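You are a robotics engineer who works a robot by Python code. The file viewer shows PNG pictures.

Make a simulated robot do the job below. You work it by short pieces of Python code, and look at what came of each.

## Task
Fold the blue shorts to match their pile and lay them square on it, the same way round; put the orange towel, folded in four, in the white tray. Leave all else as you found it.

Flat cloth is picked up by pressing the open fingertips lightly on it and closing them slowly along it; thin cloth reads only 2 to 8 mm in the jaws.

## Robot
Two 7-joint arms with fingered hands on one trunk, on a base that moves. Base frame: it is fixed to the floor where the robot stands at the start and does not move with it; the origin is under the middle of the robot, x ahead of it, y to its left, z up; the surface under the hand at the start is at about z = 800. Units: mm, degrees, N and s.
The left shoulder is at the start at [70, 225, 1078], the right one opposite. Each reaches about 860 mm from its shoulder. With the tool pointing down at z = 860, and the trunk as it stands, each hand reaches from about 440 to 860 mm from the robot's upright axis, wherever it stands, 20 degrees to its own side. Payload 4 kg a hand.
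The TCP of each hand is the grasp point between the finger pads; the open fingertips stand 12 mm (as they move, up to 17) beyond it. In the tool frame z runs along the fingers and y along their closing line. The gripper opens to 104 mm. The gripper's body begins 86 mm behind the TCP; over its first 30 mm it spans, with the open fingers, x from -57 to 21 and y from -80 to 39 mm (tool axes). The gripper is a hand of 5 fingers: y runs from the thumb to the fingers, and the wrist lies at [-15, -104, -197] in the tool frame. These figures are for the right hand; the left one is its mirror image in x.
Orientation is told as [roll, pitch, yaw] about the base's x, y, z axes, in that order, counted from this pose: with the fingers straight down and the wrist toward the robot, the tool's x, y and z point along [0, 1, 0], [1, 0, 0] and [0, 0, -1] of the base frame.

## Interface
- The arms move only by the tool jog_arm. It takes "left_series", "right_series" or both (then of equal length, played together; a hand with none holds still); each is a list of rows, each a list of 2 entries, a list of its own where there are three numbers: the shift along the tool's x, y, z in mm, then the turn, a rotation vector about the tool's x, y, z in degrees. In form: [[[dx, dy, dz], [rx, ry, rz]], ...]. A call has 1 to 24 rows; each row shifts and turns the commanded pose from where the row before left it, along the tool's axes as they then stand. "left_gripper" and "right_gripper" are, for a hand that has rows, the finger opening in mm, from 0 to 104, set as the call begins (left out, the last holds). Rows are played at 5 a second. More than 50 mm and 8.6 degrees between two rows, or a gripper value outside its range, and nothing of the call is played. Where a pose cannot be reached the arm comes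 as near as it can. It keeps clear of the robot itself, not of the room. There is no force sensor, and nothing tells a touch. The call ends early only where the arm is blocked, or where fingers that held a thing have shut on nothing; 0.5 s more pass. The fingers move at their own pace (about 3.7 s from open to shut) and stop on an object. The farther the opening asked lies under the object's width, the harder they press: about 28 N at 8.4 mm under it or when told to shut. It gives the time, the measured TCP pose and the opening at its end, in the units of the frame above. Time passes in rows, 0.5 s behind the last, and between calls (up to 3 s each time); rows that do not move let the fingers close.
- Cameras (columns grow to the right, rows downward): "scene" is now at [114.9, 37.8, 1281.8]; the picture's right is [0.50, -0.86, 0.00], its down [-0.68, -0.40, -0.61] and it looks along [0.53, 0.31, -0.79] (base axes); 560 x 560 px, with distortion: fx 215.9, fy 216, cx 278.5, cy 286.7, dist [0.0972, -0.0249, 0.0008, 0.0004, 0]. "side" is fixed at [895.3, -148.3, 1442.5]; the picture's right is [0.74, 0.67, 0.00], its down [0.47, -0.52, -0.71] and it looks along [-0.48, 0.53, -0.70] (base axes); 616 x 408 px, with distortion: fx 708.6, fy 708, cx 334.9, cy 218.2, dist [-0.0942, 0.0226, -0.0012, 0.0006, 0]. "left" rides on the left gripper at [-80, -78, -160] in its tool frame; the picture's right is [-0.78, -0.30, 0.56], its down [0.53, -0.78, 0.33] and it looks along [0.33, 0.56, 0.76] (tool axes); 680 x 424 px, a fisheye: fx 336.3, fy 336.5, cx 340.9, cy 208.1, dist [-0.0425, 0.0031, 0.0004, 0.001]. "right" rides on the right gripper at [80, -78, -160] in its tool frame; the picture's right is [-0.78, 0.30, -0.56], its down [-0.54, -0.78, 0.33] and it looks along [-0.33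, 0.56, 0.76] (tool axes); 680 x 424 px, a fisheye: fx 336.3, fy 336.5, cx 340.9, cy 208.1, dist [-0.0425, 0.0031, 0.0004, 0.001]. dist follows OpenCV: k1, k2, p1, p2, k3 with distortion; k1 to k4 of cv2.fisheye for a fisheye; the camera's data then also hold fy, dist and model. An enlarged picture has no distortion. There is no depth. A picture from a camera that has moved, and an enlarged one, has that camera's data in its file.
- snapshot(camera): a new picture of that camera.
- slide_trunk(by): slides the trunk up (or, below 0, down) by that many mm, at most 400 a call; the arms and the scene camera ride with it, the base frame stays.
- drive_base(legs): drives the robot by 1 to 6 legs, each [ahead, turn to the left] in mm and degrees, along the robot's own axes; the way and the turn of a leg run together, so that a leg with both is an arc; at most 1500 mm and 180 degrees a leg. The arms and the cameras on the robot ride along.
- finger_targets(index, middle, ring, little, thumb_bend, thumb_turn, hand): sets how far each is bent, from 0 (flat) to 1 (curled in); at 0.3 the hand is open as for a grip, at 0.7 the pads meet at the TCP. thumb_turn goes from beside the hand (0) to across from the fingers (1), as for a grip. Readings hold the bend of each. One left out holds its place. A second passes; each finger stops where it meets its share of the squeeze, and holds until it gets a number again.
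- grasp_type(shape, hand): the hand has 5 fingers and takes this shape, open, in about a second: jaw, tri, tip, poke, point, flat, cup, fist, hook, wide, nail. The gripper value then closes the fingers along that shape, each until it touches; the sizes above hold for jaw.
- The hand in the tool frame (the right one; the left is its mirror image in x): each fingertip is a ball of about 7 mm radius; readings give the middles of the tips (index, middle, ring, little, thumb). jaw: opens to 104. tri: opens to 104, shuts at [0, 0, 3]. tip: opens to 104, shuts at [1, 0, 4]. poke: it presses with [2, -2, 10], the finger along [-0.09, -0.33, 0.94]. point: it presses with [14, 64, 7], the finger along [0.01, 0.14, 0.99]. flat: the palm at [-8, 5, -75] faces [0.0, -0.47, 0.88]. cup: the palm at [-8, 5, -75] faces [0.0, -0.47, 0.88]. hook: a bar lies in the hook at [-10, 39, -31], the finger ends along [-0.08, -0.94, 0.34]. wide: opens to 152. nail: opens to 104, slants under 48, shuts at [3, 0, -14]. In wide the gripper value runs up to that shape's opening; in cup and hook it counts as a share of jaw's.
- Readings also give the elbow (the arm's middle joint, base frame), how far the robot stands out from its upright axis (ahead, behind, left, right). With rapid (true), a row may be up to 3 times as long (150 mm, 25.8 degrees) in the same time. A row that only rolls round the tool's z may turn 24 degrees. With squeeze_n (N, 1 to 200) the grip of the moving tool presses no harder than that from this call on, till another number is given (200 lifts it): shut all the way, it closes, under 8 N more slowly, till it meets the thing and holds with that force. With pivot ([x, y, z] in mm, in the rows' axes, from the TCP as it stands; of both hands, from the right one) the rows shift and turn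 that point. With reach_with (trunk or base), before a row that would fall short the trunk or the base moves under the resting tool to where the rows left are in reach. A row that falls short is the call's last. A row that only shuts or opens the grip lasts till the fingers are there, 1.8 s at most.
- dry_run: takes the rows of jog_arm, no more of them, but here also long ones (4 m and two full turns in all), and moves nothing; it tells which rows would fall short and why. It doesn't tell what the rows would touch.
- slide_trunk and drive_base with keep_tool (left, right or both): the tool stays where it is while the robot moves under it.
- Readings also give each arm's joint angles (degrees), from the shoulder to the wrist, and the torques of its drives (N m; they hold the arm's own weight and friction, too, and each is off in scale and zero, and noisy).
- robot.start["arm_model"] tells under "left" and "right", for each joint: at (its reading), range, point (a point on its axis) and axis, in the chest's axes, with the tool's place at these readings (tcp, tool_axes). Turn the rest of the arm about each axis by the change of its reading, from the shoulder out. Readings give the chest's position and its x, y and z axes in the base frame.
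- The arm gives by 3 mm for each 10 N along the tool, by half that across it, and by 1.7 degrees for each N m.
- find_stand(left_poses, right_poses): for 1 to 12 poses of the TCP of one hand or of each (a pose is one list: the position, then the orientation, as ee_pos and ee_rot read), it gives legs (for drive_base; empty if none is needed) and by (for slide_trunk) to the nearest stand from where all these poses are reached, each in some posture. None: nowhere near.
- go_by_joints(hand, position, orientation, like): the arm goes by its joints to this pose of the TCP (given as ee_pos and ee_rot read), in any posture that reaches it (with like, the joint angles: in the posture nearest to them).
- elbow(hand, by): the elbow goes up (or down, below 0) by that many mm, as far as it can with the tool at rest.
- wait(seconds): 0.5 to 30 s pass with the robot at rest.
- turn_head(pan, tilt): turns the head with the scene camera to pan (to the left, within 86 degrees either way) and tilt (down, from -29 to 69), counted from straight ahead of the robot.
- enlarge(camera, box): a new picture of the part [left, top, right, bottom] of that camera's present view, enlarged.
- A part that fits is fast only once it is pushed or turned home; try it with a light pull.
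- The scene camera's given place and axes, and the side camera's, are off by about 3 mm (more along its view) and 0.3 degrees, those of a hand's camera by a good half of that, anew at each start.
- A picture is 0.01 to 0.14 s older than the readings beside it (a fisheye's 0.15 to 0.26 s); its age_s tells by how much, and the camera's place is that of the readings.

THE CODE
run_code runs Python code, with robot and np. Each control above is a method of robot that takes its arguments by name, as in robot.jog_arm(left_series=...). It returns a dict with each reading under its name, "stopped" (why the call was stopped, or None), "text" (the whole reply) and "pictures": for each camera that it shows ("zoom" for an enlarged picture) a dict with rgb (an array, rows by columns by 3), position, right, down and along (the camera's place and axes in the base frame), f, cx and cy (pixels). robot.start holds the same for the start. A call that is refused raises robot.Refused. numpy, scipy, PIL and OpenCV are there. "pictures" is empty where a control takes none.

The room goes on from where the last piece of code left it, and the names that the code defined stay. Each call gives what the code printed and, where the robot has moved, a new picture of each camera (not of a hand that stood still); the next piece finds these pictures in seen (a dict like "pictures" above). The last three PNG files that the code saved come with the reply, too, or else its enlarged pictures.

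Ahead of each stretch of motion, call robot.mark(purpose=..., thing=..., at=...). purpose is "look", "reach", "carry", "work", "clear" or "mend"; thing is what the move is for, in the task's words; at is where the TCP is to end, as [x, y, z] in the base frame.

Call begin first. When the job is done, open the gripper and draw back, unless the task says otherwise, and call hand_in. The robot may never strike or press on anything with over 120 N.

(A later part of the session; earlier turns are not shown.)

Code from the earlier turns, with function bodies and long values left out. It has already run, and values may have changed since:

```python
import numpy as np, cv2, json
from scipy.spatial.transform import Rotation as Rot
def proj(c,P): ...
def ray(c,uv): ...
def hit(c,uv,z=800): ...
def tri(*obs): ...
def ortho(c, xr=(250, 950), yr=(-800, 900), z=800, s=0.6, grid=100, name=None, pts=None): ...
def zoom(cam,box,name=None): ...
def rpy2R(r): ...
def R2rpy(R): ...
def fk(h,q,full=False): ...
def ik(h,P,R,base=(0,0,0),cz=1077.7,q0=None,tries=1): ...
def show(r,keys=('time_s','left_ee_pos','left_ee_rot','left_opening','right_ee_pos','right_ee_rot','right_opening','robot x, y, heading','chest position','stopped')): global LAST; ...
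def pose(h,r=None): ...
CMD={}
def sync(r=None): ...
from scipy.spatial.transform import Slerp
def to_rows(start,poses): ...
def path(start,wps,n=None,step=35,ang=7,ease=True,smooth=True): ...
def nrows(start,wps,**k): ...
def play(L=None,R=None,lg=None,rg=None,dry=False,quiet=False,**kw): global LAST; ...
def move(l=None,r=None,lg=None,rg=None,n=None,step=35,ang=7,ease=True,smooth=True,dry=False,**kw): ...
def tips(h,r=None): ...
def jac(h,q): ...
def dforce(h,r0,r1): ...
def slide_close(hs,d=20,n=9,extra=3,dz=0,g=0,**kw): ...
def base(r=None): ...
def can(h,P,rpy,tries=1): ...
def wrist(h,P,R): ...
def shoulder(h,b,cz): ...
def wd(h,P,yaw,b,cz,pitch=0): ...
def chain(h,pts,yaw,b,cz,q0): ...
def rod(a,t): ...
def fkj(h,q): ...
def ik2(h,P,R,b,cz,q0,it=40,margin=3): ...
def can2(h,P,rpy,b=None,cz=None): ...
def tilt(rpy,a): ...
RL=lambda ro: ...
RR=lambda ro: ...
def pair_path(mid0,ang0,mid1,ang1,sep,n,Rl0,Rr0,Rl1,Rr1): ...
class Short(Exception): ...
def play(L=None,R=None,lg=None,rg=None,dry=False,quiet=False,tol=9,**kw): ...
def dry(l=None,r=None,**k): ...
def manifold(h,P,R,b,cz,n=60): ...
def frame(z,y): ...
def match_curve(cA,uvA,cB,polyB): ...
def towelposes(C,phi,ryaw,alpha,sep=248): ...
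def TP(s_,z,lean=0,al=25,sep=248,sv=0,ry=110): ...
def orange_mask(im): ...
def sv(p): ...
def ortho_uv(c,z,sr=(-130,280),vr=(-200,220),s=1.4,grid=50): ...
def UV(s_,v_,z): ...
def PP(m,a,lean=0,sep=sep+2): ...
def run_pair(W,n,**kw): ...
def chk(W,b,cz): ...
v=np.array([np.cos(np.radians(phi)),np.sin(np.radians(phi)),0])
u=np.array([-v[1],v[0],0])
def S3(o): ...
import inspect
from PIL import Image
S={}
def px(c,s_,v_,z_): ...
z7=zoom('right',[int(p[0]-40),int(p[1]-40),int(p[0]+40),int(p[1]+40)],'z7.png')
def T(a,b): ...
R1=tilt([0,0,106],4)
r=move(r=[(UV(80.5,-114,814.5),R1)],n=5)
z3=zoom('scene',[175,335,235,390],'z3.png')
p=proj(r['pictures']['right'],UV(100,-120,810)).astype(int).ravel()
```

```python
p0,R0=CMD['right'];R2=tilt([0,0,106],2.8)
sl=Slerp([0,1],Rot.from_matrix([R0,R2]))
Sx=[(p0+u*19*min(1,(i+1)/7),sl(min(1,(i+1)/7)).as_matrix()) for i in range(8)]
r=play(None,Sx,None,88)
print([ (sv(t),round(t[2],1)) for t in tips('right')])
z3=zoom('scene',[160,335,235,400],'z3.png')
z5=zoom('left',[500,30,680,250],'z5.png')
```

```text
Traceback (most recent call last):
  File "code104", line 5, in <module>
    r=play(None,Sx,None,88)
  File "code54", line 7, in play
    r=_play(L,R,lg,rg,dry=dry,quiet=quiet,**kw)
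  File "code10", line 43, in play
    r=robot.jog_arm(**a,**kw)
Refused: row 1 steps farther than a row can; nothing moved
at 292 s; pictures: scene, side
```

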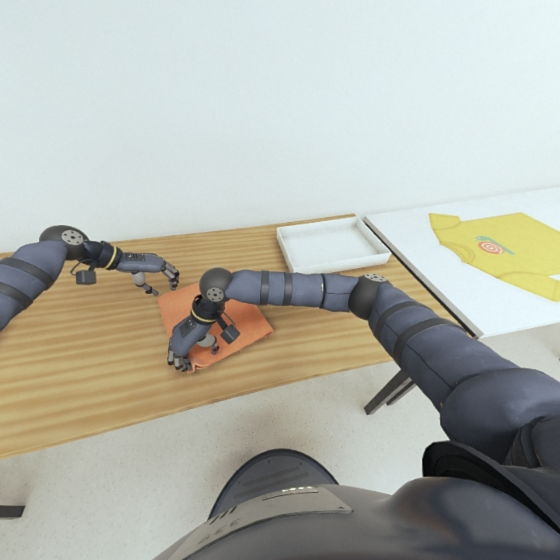

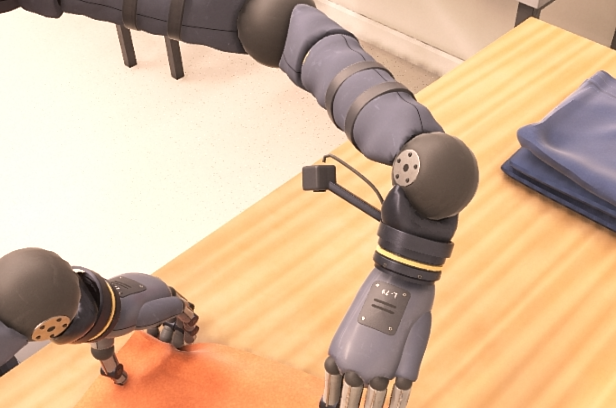

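```python
print(u,v,CMD['right'],Sx[0]); print(to_rows(CMD['right'],Sx)[:2])
```

```text
[-0.27563736  0.9612617   0.        ] [0.9612617  0.27563736 0.        ] (array([448.22735952,  35.95890796, 814.5       ]), array([[-9.61261696e-01, -2.74965917e-01,  1.92274900e-02],
       [-2.75637356e-01,  9.58920111e-01, -6.70542263e-02],
       [-1.73472348e-18, -6.97564737e-02, -9.97564050e-01]])) (array([447.47920098,  38.56804685, 814.5       ]), array([[-0.85588795, -0.51529519,  0.04389398],
       [-0.51712941,  0.85368961, -0.06157294],
       [-0.00574359, -0.0753984 , -0.99713695]]))
[[[2.1807823460635514e-14, 2.7076738507052434, -0.18933900016262623], [0.27881518037049013, -1.4251737368077488, -15.0767633090487]], [[-0.708922583175292, 2.61291725025881, -0.1934919976109385], [0.2788151803704906, -1.425173736807747, -15.076763309048694]]]
at 292 s; pictures: none, as the robot has not moved
```

```python
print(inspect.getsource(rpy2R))
import types,builtins
names=set()
def gl(code):
    s=set(code.co_names)
    for k in code.co_consts:
        if isinstance(k,types.CodeType): s|=gl(k)
    return s
G=globals()
for n_,f_ in list(G.items()):
    if isinstance(f_,types.FunctionType) and f_.__code__.co_filename.startswith('code'):
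        used=[x for x in gl(f_.__code__) if x in G and not isinstance(G[x],(types.FunctionType,types.ModuleType,type))]
        print(n_,used)
R0=np.array([[0,1,0],[1,0,0],[0,0,-1.]])
print(pose('right'),CMD['right'])
```

```text
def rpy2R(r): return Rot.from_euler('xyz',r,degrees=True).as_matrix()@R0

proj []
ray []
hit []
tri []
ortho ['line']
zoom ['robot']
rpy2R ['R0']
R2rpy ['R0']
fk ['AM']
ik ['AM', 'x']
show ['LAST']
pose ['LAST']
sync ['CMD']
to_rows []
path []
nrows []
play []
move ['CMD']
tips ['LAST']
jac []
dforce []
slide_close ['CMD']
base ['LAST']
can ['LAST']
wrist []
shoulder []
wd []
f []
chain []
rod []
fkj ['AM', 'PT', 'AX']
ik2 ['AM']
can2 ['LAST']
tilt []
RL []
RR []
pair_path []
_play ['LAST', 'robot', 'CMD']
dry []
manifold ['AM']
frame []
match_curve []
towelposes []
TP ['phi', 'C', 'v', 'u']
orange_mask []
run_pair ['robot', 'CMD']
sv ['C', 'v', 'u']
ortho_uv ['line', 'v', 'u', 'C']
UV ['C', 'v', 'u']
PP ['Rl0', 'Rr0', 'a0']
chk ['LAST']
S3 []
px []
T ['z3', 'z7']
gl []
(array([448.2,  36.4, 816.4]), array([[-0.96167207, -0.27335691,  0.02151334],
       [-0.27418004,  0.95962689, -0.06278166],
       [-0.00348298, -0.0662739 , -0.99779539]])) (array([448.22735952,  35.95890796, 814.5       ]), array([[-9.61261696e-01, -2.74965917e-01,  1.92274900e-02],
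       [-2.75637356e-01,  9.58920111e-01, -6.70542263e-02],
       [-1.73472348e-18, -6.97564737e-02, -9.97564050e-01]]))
at 292 s; pictures: none, as the robot has not moved
```

```python
pa,Ra=CMD['right'];Rb=tilt([0,0,106],2.8)
sl=Slerp([0,1],Rot.from_matrix([Ra,Rb]))
Sx=[(pa+u*19*min(1,(i+1)/7),sl(min(1,(i+1)/7)).as_matrix()) for i in range(8)]
rows=np.array(to_rows(CMD['right'],Sx)); assert np.abs(rows).max()<4
r=play(None,Sx,None,88)
print([ (sv(t),round(t[2],1)) for t in tips('right')])
z3=zoom('scene',[160,335,235,400],'z3.png')
z5=zoom('left',[500,30,680,250],'z5.png')
```

```text
{'time_s': 294.3, 'left_ee_pos': [670.2, 132.0, 858.6], 'left_ee_rot': [0.0, -2.8, -74.2], 'left_opening': 33.2, 'right_ee_pos': [442.7, 54.9, 815.4], 'right_ee_rot': [0.1, 2.8, 106.0], 'right_opening': 38.2, 'robot x, y, heading': [38.3, -79.3, -1.3], 'chest position': [39.6, -78.3, 1124.4], 'stopped': None}
right err [-0.3  0.7  0.9]
[((125.0, -119.2), np.float64(810.9)), ((129.0, -103.4), np.float64(810.1)), ((124.3, -88.0), np.float64(813.7)), ((125.2, -71.3), np.float64(827.1)), ((78.2, -114.6), np.float64(814.3))]
at 294 s; pictures: scene, right, side, z3.png, z5.png
```

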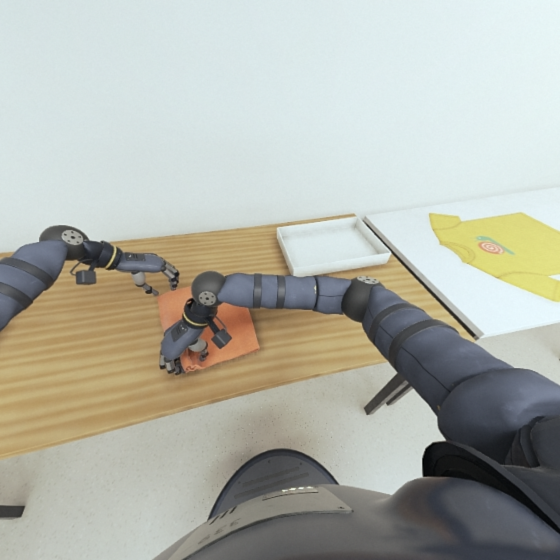

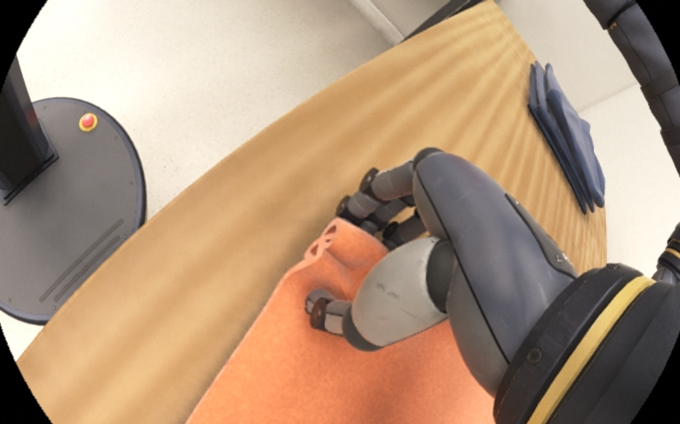

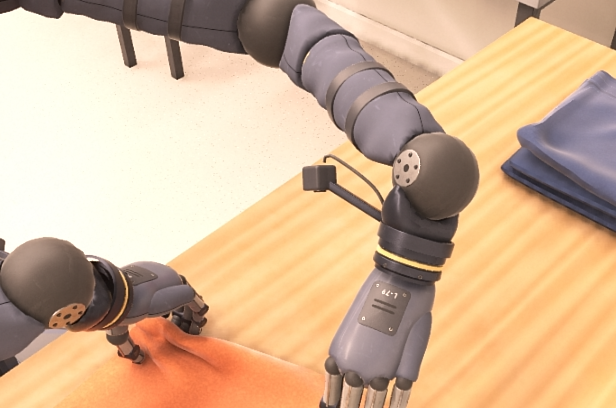

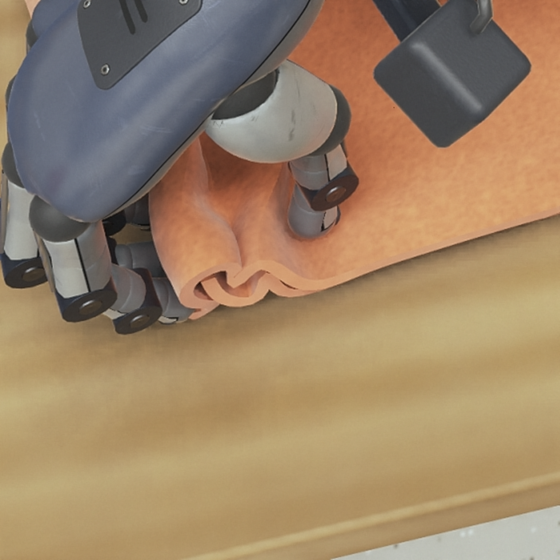

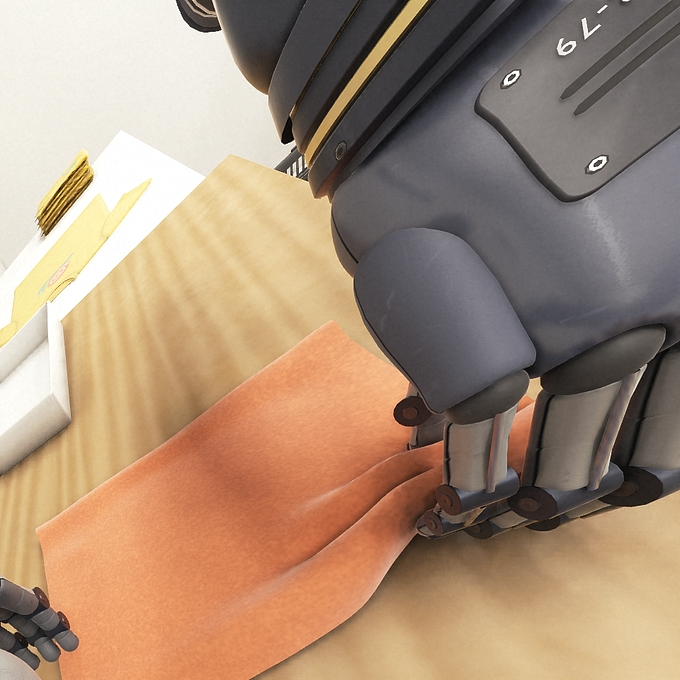

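```python
print(r['text'])
print({k:v_ for k,v_ in r.items() if k not in('text','pictures')})
```

```text
time_s: 294.3
left_ee_pos: [670.2, 132.0, 858.6]
left_ee_rot: [0.0, -2.8, -74.2]
left_opening: 33.2
left_shape: jaw
left_bend: [0.58, 0.58, 0.58, 0.58, 0.57, 1.0]
left_fingertips: [[-6.2, 23.5, 3.9], [11.8, 23.8, 3.6], [27.7, 24.3, 0.3], [42.4, 24.9, -11.9], [0.9, -24.3, 3.1]]
left_joint angles: [68.9, 42.2, -65.4, 67.8, 104.2, -69.1, -56.6]
left_joint torques: [17.37, 2.72, 7.03, 1.41, 0.62, 0.46, 0.0]
left_elbow: [361.0, 348.0, 1040.0]
right_ee_pos: [442.7, 54.9, 815.4]
right_ee_rot: [0.1, 2.8, 106.0]
right_opening: 38.2
right_shape: jaw
right_bend: [0.56, 0.53, 0.58, 0.58, 0.58, 1.0]
right_fingertips: [[5.1, 25.0, 3.3], [-10.6, 29.0, 3.9], [-26.1, 24.1, 0.5], [-42.7, 24.4, -13.0], [0.5, -21.9, 2.2]]
right_joint angles: [65.5, 7.1, -80.1, 90.7, 82.0, -66.1, -29.6]
right_joint torques: [10.0, 1.49, 7.35, 1.14, 0.2, 0.21, -0.21]
right_elbow: [406.0, -332.0, 991.0]
right joints allow a turn about the tool's z of: [150.0, -80.0]
trunk travel left (down, up): [-620.0, 320.0]
robot x, y, heading: [38.3, -79.3, -1.3]
stands out: [690.0, 270.0, 510.0, 310.0]
chest position: [39.6, -78.3, 1124.4]
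chest axes: [[0.9998, -0.02, 0.0001], [0.02, 0.9998, -0.0002], [0.0, 0.0002, 1.0]]
head pan, tilt: [-12.1, 46.9]
{'stopped': None, 'time_s': 294.3, 'left_ee_pos': [670.2, 132.0, 858.6], 'left_ee_rot': [0.0, -2.8, -74.2], 'left_opening': 33.2, 'left_shape': 'jaw', 'left_bend': [0.58, 0.58, 0.58, 0.58, 0.57, 1.0], 'left_fingertips': [[-6.2, 23.5, 3.9], [11.8, 23.8, 3.6], [27.7, 24.3, 0.3], [42.4, 24.9, -11.9], [0.9, -24.3, 3.1]], 'left_joint angles': [68.9, 42.2, -65.4, 67.8, 104.2, -69.1, -56.6], 'left_joint torques': [17.37, 2.72, 7.03, 1.41, 0.62, 0.46, 0.0], 'left_elbow': [361.0, 348.0, 1040.0], 'right_ee_pos': [442.7, 54.9, 815.4], 'right_ee_rot': [0.1, 2.8, 106.0], 'right_opening': 38.2, 'right_shape': 'jaw', 'right_bend': [0.56, 0.53, 0.58, 0.58, 0.58, 1.0], 'right_fingertips': [[5.1, 25.0, 3.3], [-10.6, 29.0, 3.9], [-26.1, 24.1, 0.5], [-42.7, 24.4, -13.0], [0.5, -21.9, 2.2]], 'right_joint angles': [65.5, 7.1, -80.1, 90.7, 82.0, -66.1, -29.6], 'right_joint torques': [10.0, 1.49, 7.35, 1.14, 0.2, 0.21, -0.21], 'right_elbow': [406.0, -332.0, 991.0], "right joints allow a turn about the tool's z of": [150.0, -80.0], 'trunk travel left (down, up)': [-620.0, 320.0], 'robot x, y, heading': [38.3, -79.3, -1.3], 'stands out': [690.0, 270.0, 510.0, 310.0], 'chest position': [39.6, -78.3, 1124.4], 'chest axes': [[0.9998, -0.02, 0.0001], [0.02, 0.9998, -0.0002], [0.0, 0.0002, 1.0]], 'head pan, tilt': [-12.1, 46.9]}
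at 294 s; pictures: none, as the robot has not moved
```

```python
r=robot.jog_arm(right_series=[[[0,0,0],[0,0,0]]],right_gripper=88.0)
show(r);print(r['right_bend'])
print([ (sv(t),round(t[2],1)) for t in tips('right')])
z3=zoom('scene',[160,335,235,400],'z3.png')
z5=zoom('left',[500,30,680,250],'z5.png')
```

```text
{'time_s': 295.0, 'left_ee_pos': [670.1, 132.1, 858.6], 'left_ee_rot': [0.0, -2.8, -74.2], 'left_opening': 33.2, 'right_ee_pos': [442.4, 54.5, 815.6], 'right_ee_rot': [0.0, 3.0, 106.0], 'right_opening': 36.7, 'robot x, y, heading': [38.3, -79.3, -1.3], 'chest position': [39.6, -78.3, 1124.4], 'stopped': None}
[0.56, 0.53, 0.59, 0.59, 0.58, 1.0]
[((126.3, -120.7), np.float64(811.0)), ((128.7, -103.8), np.float64(810.2)), ((123.1, -87.6), np.float64(813.9)), ((124.7, -71.4), np.float64(826.5)), ((77.4, -114.8), np.float64(813.4))]
at 295 s; pictures: scene, side, z3.png, z5.png
```

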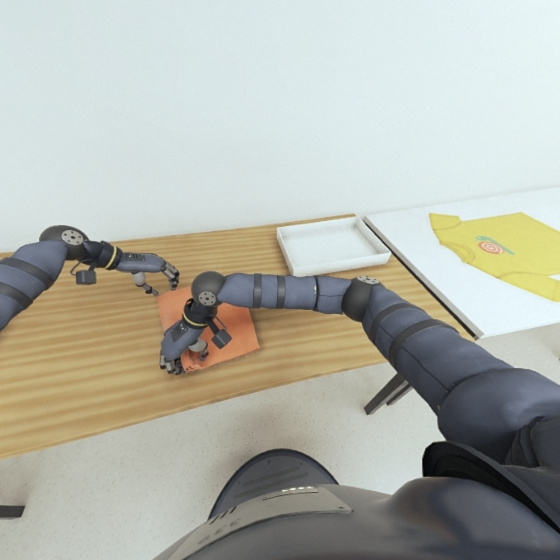

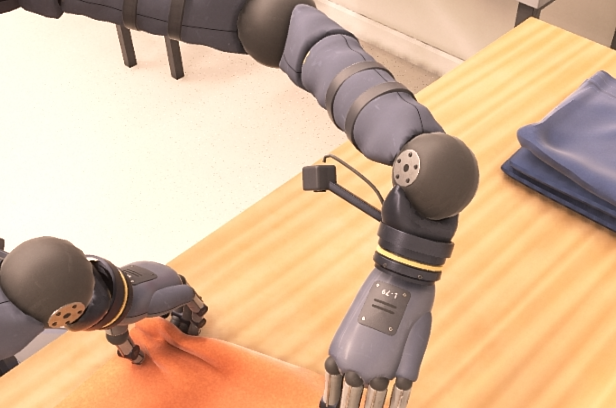

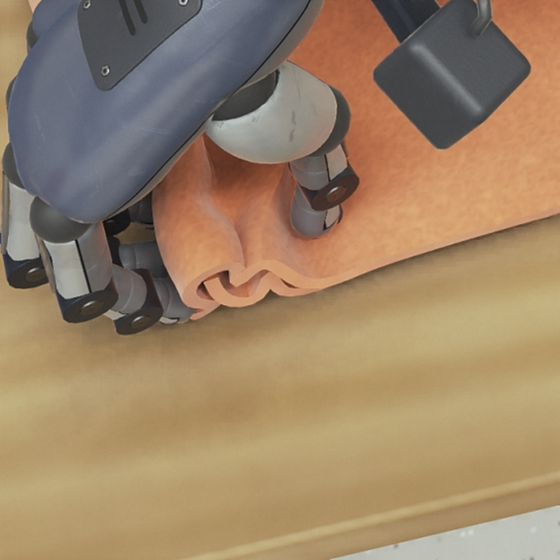

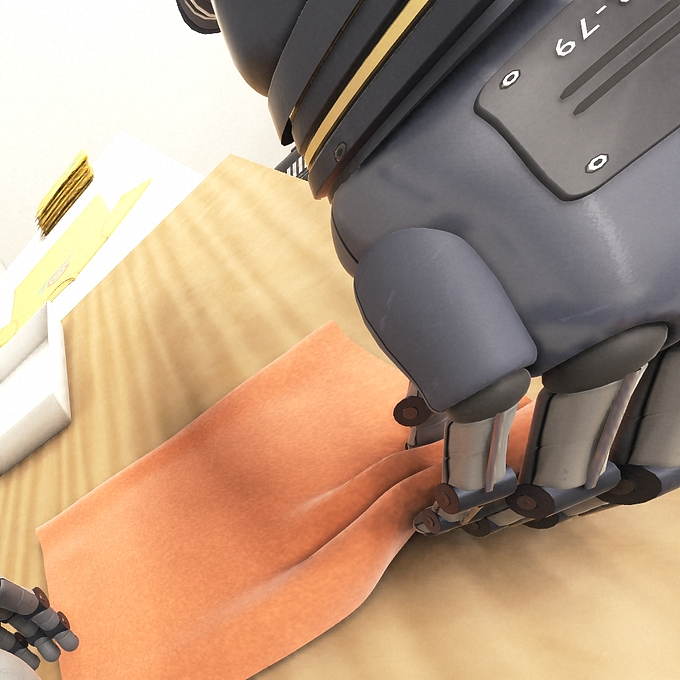

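```python
r=robot.jog_arm(right_series=[[[0,0,0],[0,0,0]]],right_gripper=92)
show(r);print(r['right_bend'])
print([ (sv(t),round(t[2],1)) for t in tips('right')])
z3=zoom('scene',[160,335,235,400],'z3.png')
z5=zoom('left',[500,30,680,250],'z5.png')
```

```text
{'time_s': 296.1, 'left_ee_pos': [670.4, 131.9, 858.5], 'left_ee_rot': [0.0, -2.8, -74.2], 'left_opening': 33.2, 'right_ee_pos': [442.8, 53.8, 814.7], 'right_ee_rot': [0.0, 3.0, 106.0], 'right_opening': 96.5, 'robot x, y, heading': [38.3, -79.3, -1.4], 'chest position': [39.8, -78.4, 1124.3], 'stopped': None}
[0.34, 0.35, 0.35, 0.35, 0.32, 0.98]
[((151.6, -120.5), np.float64(807.9)), ((152.0, -103.1), np.float64(808.2)), ((153.5, -86.4), np.float64(812.1)), ((152.7, -71.3), np.float64(829.0)), ((38.5, -114.7), np.float64(816.7))]
at 296 s; pictures: scene, right, side, z3.png, z5.png
```

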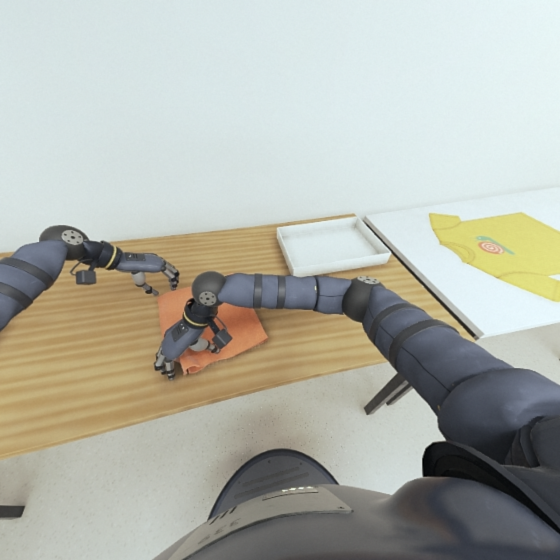

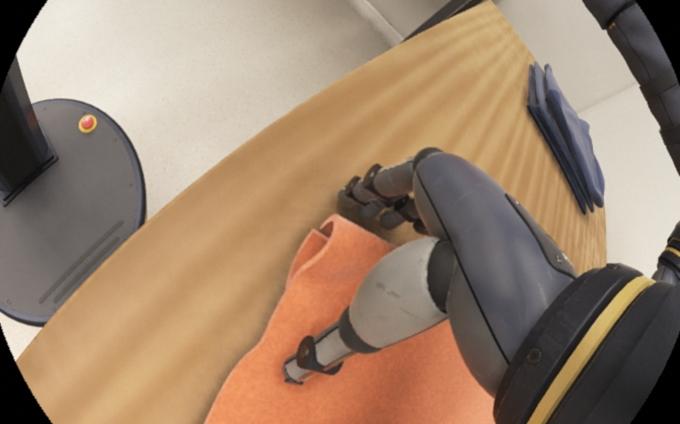

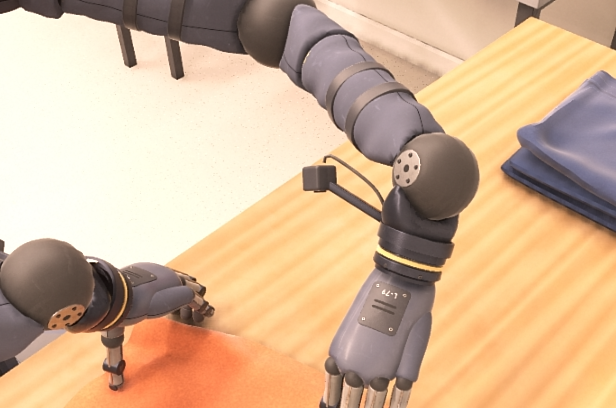

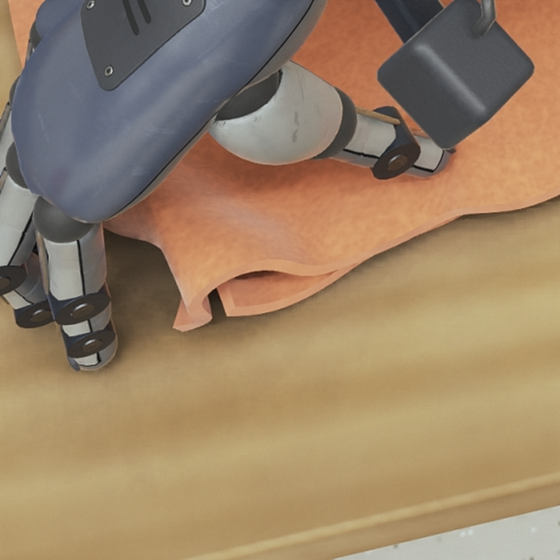

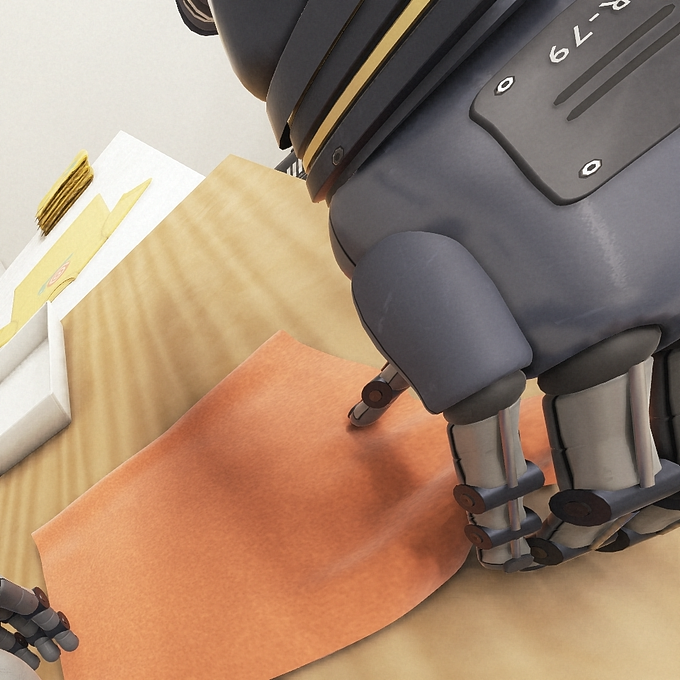

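```python
for c_ in ['scene','side','left','right']:
    S[c_]=robot.snapshot(camera=c_)['pictures'][c_]
Image.fromarray(np.hstack([ortho_uv(S['left'],806,sr=(-150,220)),ortho_uv(S['scene'],806,sr=(-150,220)),ortho_uv(S['right'],806,sr=(-150,220))])).save('o.png')
z3=zoom('scene',[170,345,220,390],'z3.png')
p_=proj(S['right'],UV(95,-130,818)).astype(int).ravel()
z7=zoom('right',[int(p_[0]-40),int(p_[1]-40),int(p_[0]+40),int(p_[1]+40)],'z7.png')
b_,cz_=base()
def WW(s_,z_,yl=5,yr=106,tl=0,tr=0): return ((UV(s_+20,119,z_),tilt([0,0,yl],tl)),(UV(s_,-107,z_),tilt([0,0,yr],tr)))
W=[WW(110,815),WW(85,900),WW(20,980),WW(-80,1030),WW(-170,1010),WW(-100,1005),WW(0,930),WW(70,820)]
print(chk(W,b_,cz_))
W=[WW(110,815),WW(85,900),WW(20,980,tr=-10),WW(-80,1030,tr=-20,yr=100),WW(-170,1010,tr=-25,yr=95),WW(-100,1005,tr=-20,yr=100),WW(0,930,tr=-5),WW(70,820)]
print(chk(W,b_,cz_))
```

```text
[(0, 0, 97, 88), (0, 0, 99, 93), (0, 0, 92, 96), (0, 0, 75, 95), (0, 0, 56, 92), (0, 0, 73, 96), (0, 0, 90, 98), (0, 0, 94, 91)]
[(0, 0, 97, 88), (0, 0, 99, 93), (0, 0, 92, 98), (0, 0, 75, 99), (0, 0, 56, 96), (0, 0, 73, 99), (0, 0, 90, 98), (0, 0, 94, 91)]
at 297 s; pictures: o.png, z3.png, z7.png
```

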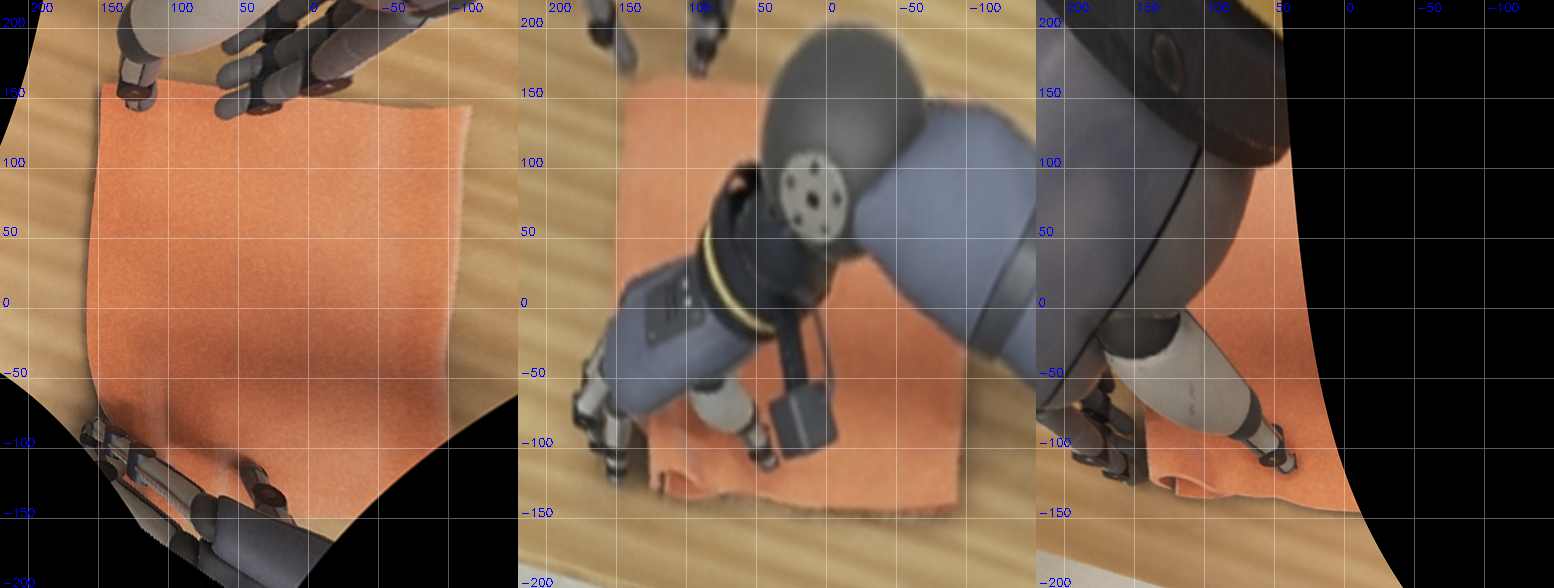

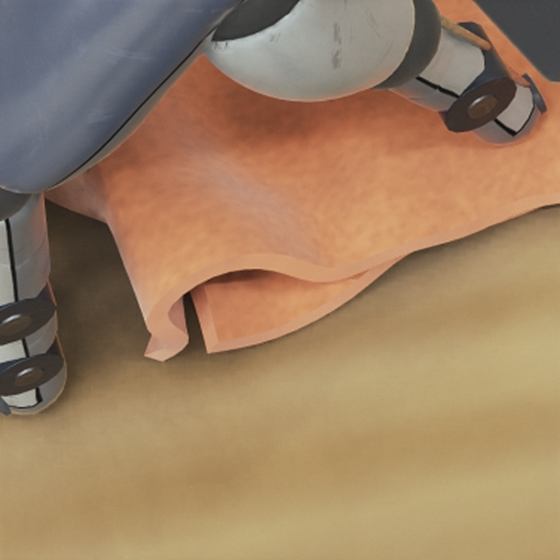

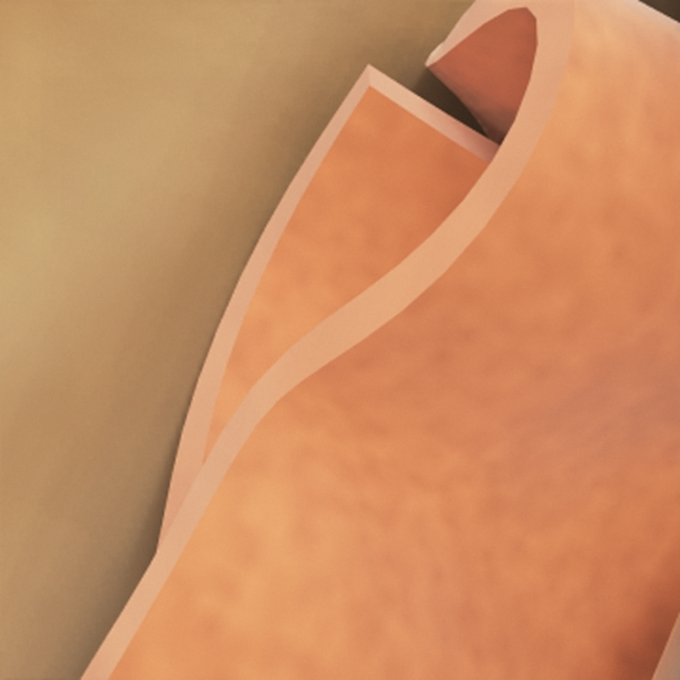

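```python
print('bottom corner',T((209,352),(369,66)))
print('knee',T((187,337),(428,64)))
print('inner shoulder',T((165,315),(527,10)), T((178,297),(536,30)))
print('valley',T((330,275),(268,392)))
print('apex',T((245,262),(470,225)))
for nm,c_,uv in [('scene',z3,(209,352)),('right',z7,(369,66))]:
    for z_ in (804,810,816): print(nm,z_,sv(hit(c_,uv,z_)))
p_=proj(S['right'],UV(118,-125,820)).astype(int).ravel()
z8=zoom('right',[int(p_[0]-45),int(p_[1]-45),int(p_[0]+45),int(p_[1]+45)],'z8.png')
z4=zoom('side',[70,290,250,408],'z4.png')
```

```text
bottom corner ((113.1, -138.1), 817.8, [1.3, 1.3])
knee ((116.0, -133.6), 818.5, [0.7, 0.7])
inner shoulder ((116.7, -133.7), 831.7, [1.1, 1.1]) ((112.4, -134.7), 837.6, [0.9, 0.9])
valley ((86.2, -136.0), 820.8, [1.1, 1.1])
apex ((99.1, -132.1), 833.8, [0.8, 0.8])
scene 804 (114.7, -131.9)
scene 810 (113.8, -135.2)
scene 816 (112.8, -138.4)
right 804 (121.2, -132.0)
right 810 (118.0, -134.1)
right 816 (114.9, -136.2)
at 297 s; pictures: z8.png, z4.png
```

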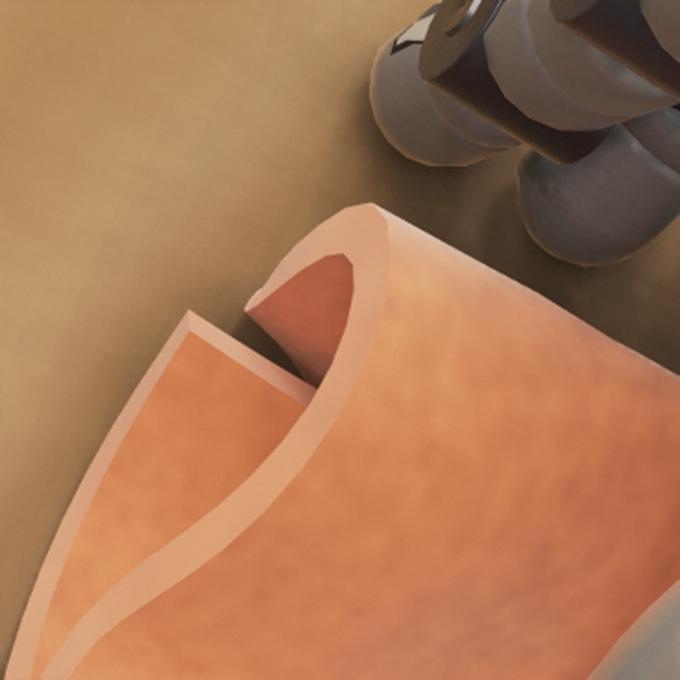

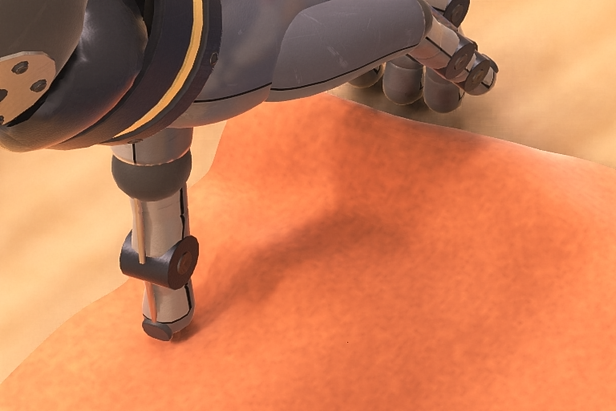

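```python
robot.mark(purpose='mend',thing='orange towel',at=UV(132,116,812).tolist())
Lw=[(UV(132,116,832),tilt([0,0,8],-1))]
Rw=[(UV(100,-114,845),tilt([0,0,105],1.5)),(UV(110,-112,852),tilt([0,0,102],0))]
dry(l=Lw,r=Rw,n=13)
r=move(l=Lw,r=Rw,lg=48,rg=44,n=13)
for c_ in ['scene','side','left','right']:
    S[c_]=robot.snapshot(camera=c_)['pictures'][c_]
Image.fromarray(np.hstack([ortho_uv(S['left'],804,sr=(-150,220)),ortho_uv(S['scene'],806,sr=(-150,220)),ortho_uv(S['side'],806,sr=(-150,220))])).save('o.png')
z3=zoom('scene',[170,345,220,390],'z3.png')
p_=proj(S['right'],UV(105,-130,825)).astype(int).ravel()
z7=zoom('right',[int(p_[0]-45),int(p_[1]-45),int(p_[0]+45),int(p_[1]+45)],'z7.png')
for h in ('left','right'): print([ (sv(t),round(t[2],1)) for t in tips(h)])
```

```text
every row is in reach
left fingertips at the last pose, as now bent (base frame): [[679.0, 146.0, 829.0], [677.0, 163.0, 829.0], [675.0, 180.0, 833.0], [674.0, 195.0, 845.0], [632.0, 145.0, 829.0]]
right fingertips at the last pose, as now bent (base frame): [[425.0, 115.0, 848.0], [442.0, 118.0, 848.0], [459.0, 123.0, 852.0], [473.0, 125.0, 869.0], [453.0, 11.0, 849.0]]
{'time_s': 299.6, 'left_ee_pos': [655.1, 148.8, 832.2], 'left_ee_rot': [0.2, -1.2, 8.4], 'left_opening': 48.2, 'right_ee_pos': [442.6, 64.3, 852.0], 'right_ee_rot': [0.1, 0.0, 102.1], 'right_opening': 44.0, 'robot x, y, heading': [38.3, -79.3, -1.3], 'chest position': [39.9, -78.6, 1125.9], 'stopped': None}
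left err [-0.  -0.1  0.2]
right err [ 0.6 -0.6  0. ]
[((122.1, 146.8), np.float64(827.7)), ((139.0, 148.3), np.float64(828.6)), ((155.7, 150.3), np.float64(833.1)), ((169.3, 153.7), np.float64(845.8)), ((136.9, 83.8), np.float64(828.7))]
[((138.3, -115.5), np.float64(848.3)), ((137.7, -98.8), np.float64(847.9)), ((137.7, -83.1), np.float64(852.2)), ((137.7, -66.6), np.float64(864.4)), ((79.2, -113.5), np.float64(849.1))]
at 300 s; pictures: scene, right, left, side, o.png, z3.png, z7.png
```

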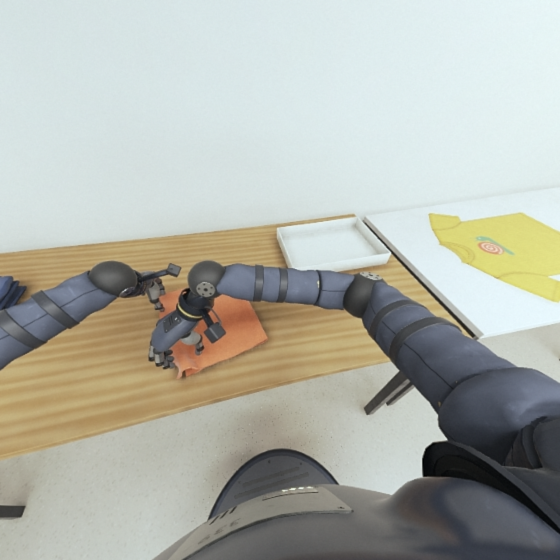

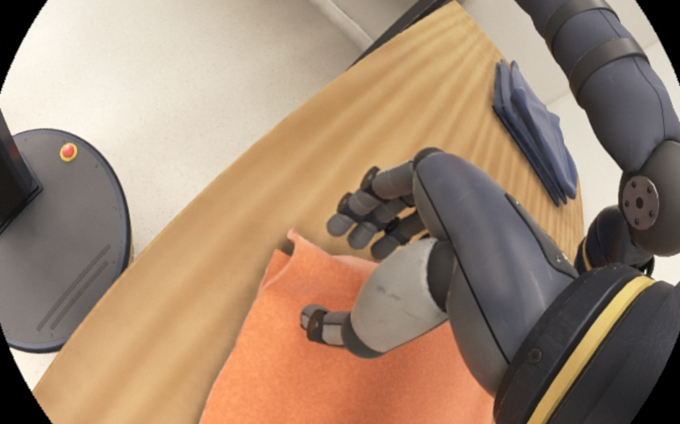

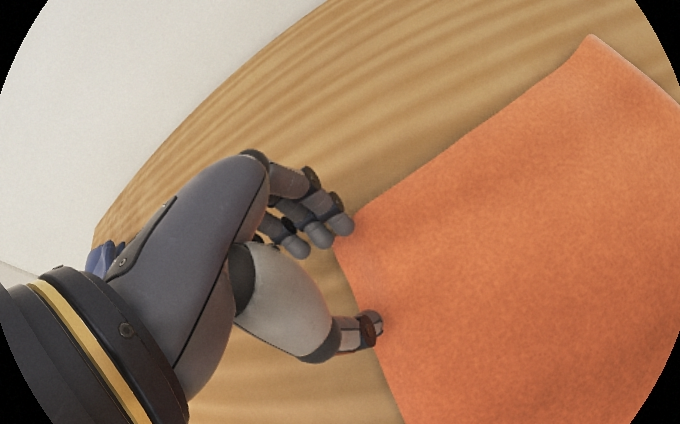

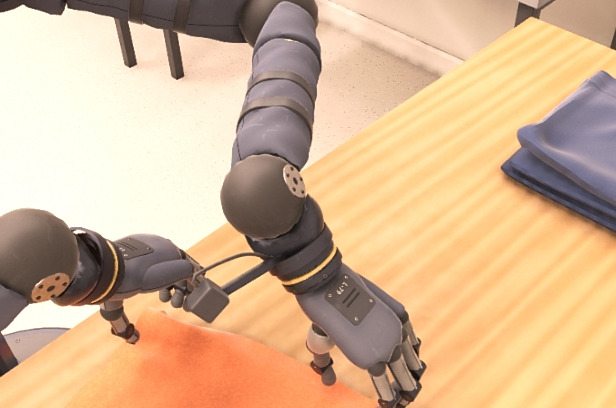

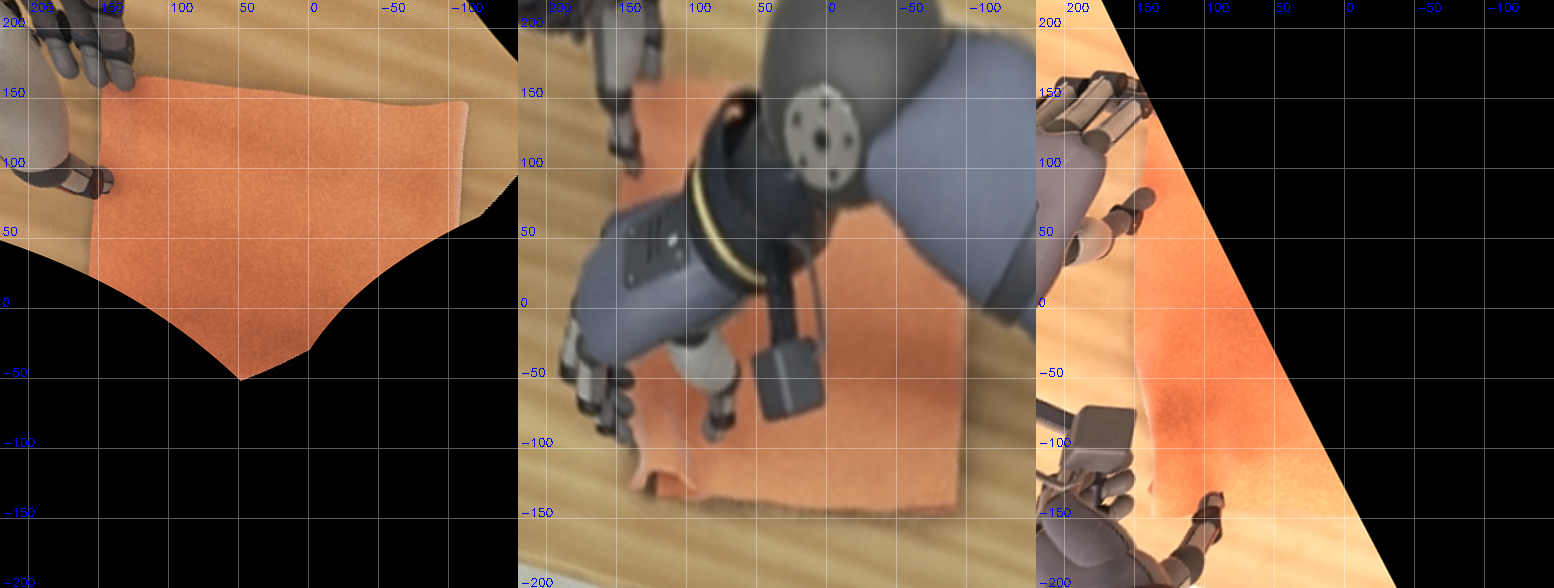

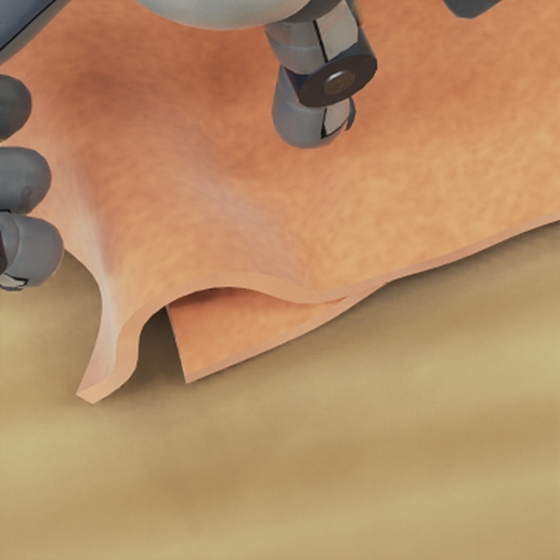

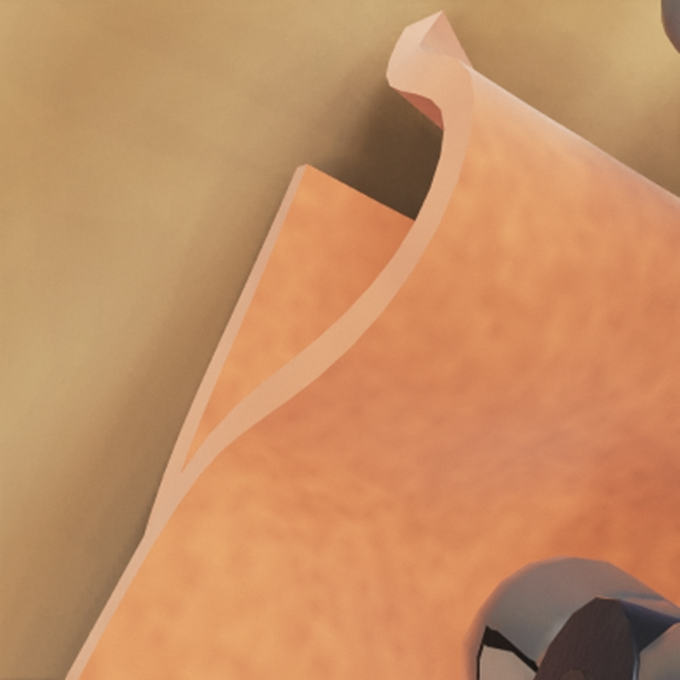

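```python
print(pose('left')[0],pose('right')[0],LAST['time_s'],LAST['left_opening'],LAST['right_opening'])
print('bottom corner',T((187,382),(303,166)))
print('tip a',T((93,403),(408,27)),'tip b',T((77,392),(443,12)))
print('knee',T((134,372),(387,78)))
print('shoulder',T((122,330),(470,70)))
print('apex',T((225,280),(425,240)))
print('valley',T((325,297),(225,430)))
```

```text
[655.1 148.8 832.2] [442.6  64.3 852. ] 299.6 48.2 44.0
bottom corner ((120.9, -136.7), 809.5, [1.6, 1.6])
tip a ((138.5, -132.3), 811.1, [1.5, 1.5]) tip b ((140.0, -130.7), 814.9, [1.3, 1.3])
knee ((127.7, -135.8), 821.4, [1.4, 1.4])
shoulder ((125.0, -133.7), 836.0, [1.5, 1.5])
apex ((103.9, -137.3), 845.2, [3.2, 3.2])
valley ((90.0, -139.1), 822.3, [2.8, 2.8])
at 300 s; pictures: none, as the robot has not moved
```

```python
r=move(l=[(UV(134,118,811.5),tilt([0,0,8],-1))],r=[(UV(115,-111,831.5),tilt([0,0,102],0))],n=4)
r=slide_close(['left','right'],d={'left':-22,'right':0},n=8,extra=2)
for h in ('left','right'): print([ (sv(t),round(t[2],1)) for t in tips(h)])
z3=zoom('scene',[165,345,220,390],'z3.png')
z5=zoom('left',[270,190,430,350],'z5.png')
z7=zoom('right',[250,190,400,340],'z7.png')
```

```text
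{'time_s': 301.0, 'left_ee_pos': [656.8, 150.7, 815.2], 'left_ee_rot': [0.0, -1.4, 8.2], 'left_opening': 48.3, 'right_ee_pos': [441.1, 69.7, 831.4], 'right_ee_rot': [0.0, 0.0, 102.1], 'right_opening': 44.0, 'robot x, y, heading': [38.3, -79.3, -1.4], 'chest position': [39.1, -78.7, 1125.9], 'stopped': None}
left err [ 0.3 -0.6  3.7]
right err [-0.5 -0.2 -0.1]
{'time_s': 303.5, 'left_ee_pos': [637.0, 148.3, 816.2], 'left_ee_rot': [0.0, -1.6, 8.4], 'left_opening': 0.0, 'right_ee_pos': [441.4, 69.6, 831.5], 'right_ee_rot': [0.0, 0.0, 102.1], 'right_opening': 0.0, 'robot x, y, heading': [38.3, -79.3, -1.3], 'chest position': [39.2, -78.7, 1125.8], 'stopped': None}
left err [2.3 0.  4.7]
right err [-0.2 -0.3  0. ]
[((129.5, 106.3), np.float64(813.3)), ((147.9, 105.7), np.float64(811.8)), ((164.3, 102.1), np.float64(816.7)), ((179.4, 105.1), np.float64(828.7)), ((135.2, 90.9), np.float64(813.4))]
[((116.9, -117.5), np.float64(827.1)), ((116.9, -98.0), np.float64(827.3)), ((114.6, -82.9), np.float64(830.2)), ((113.1, -69.4), np.float64(843.4)), ((100.1, -110.6), np.float64(827.6))]
at 304 s; pictures: scene, right, left, side, z3.png, z5.png, z7.png
```

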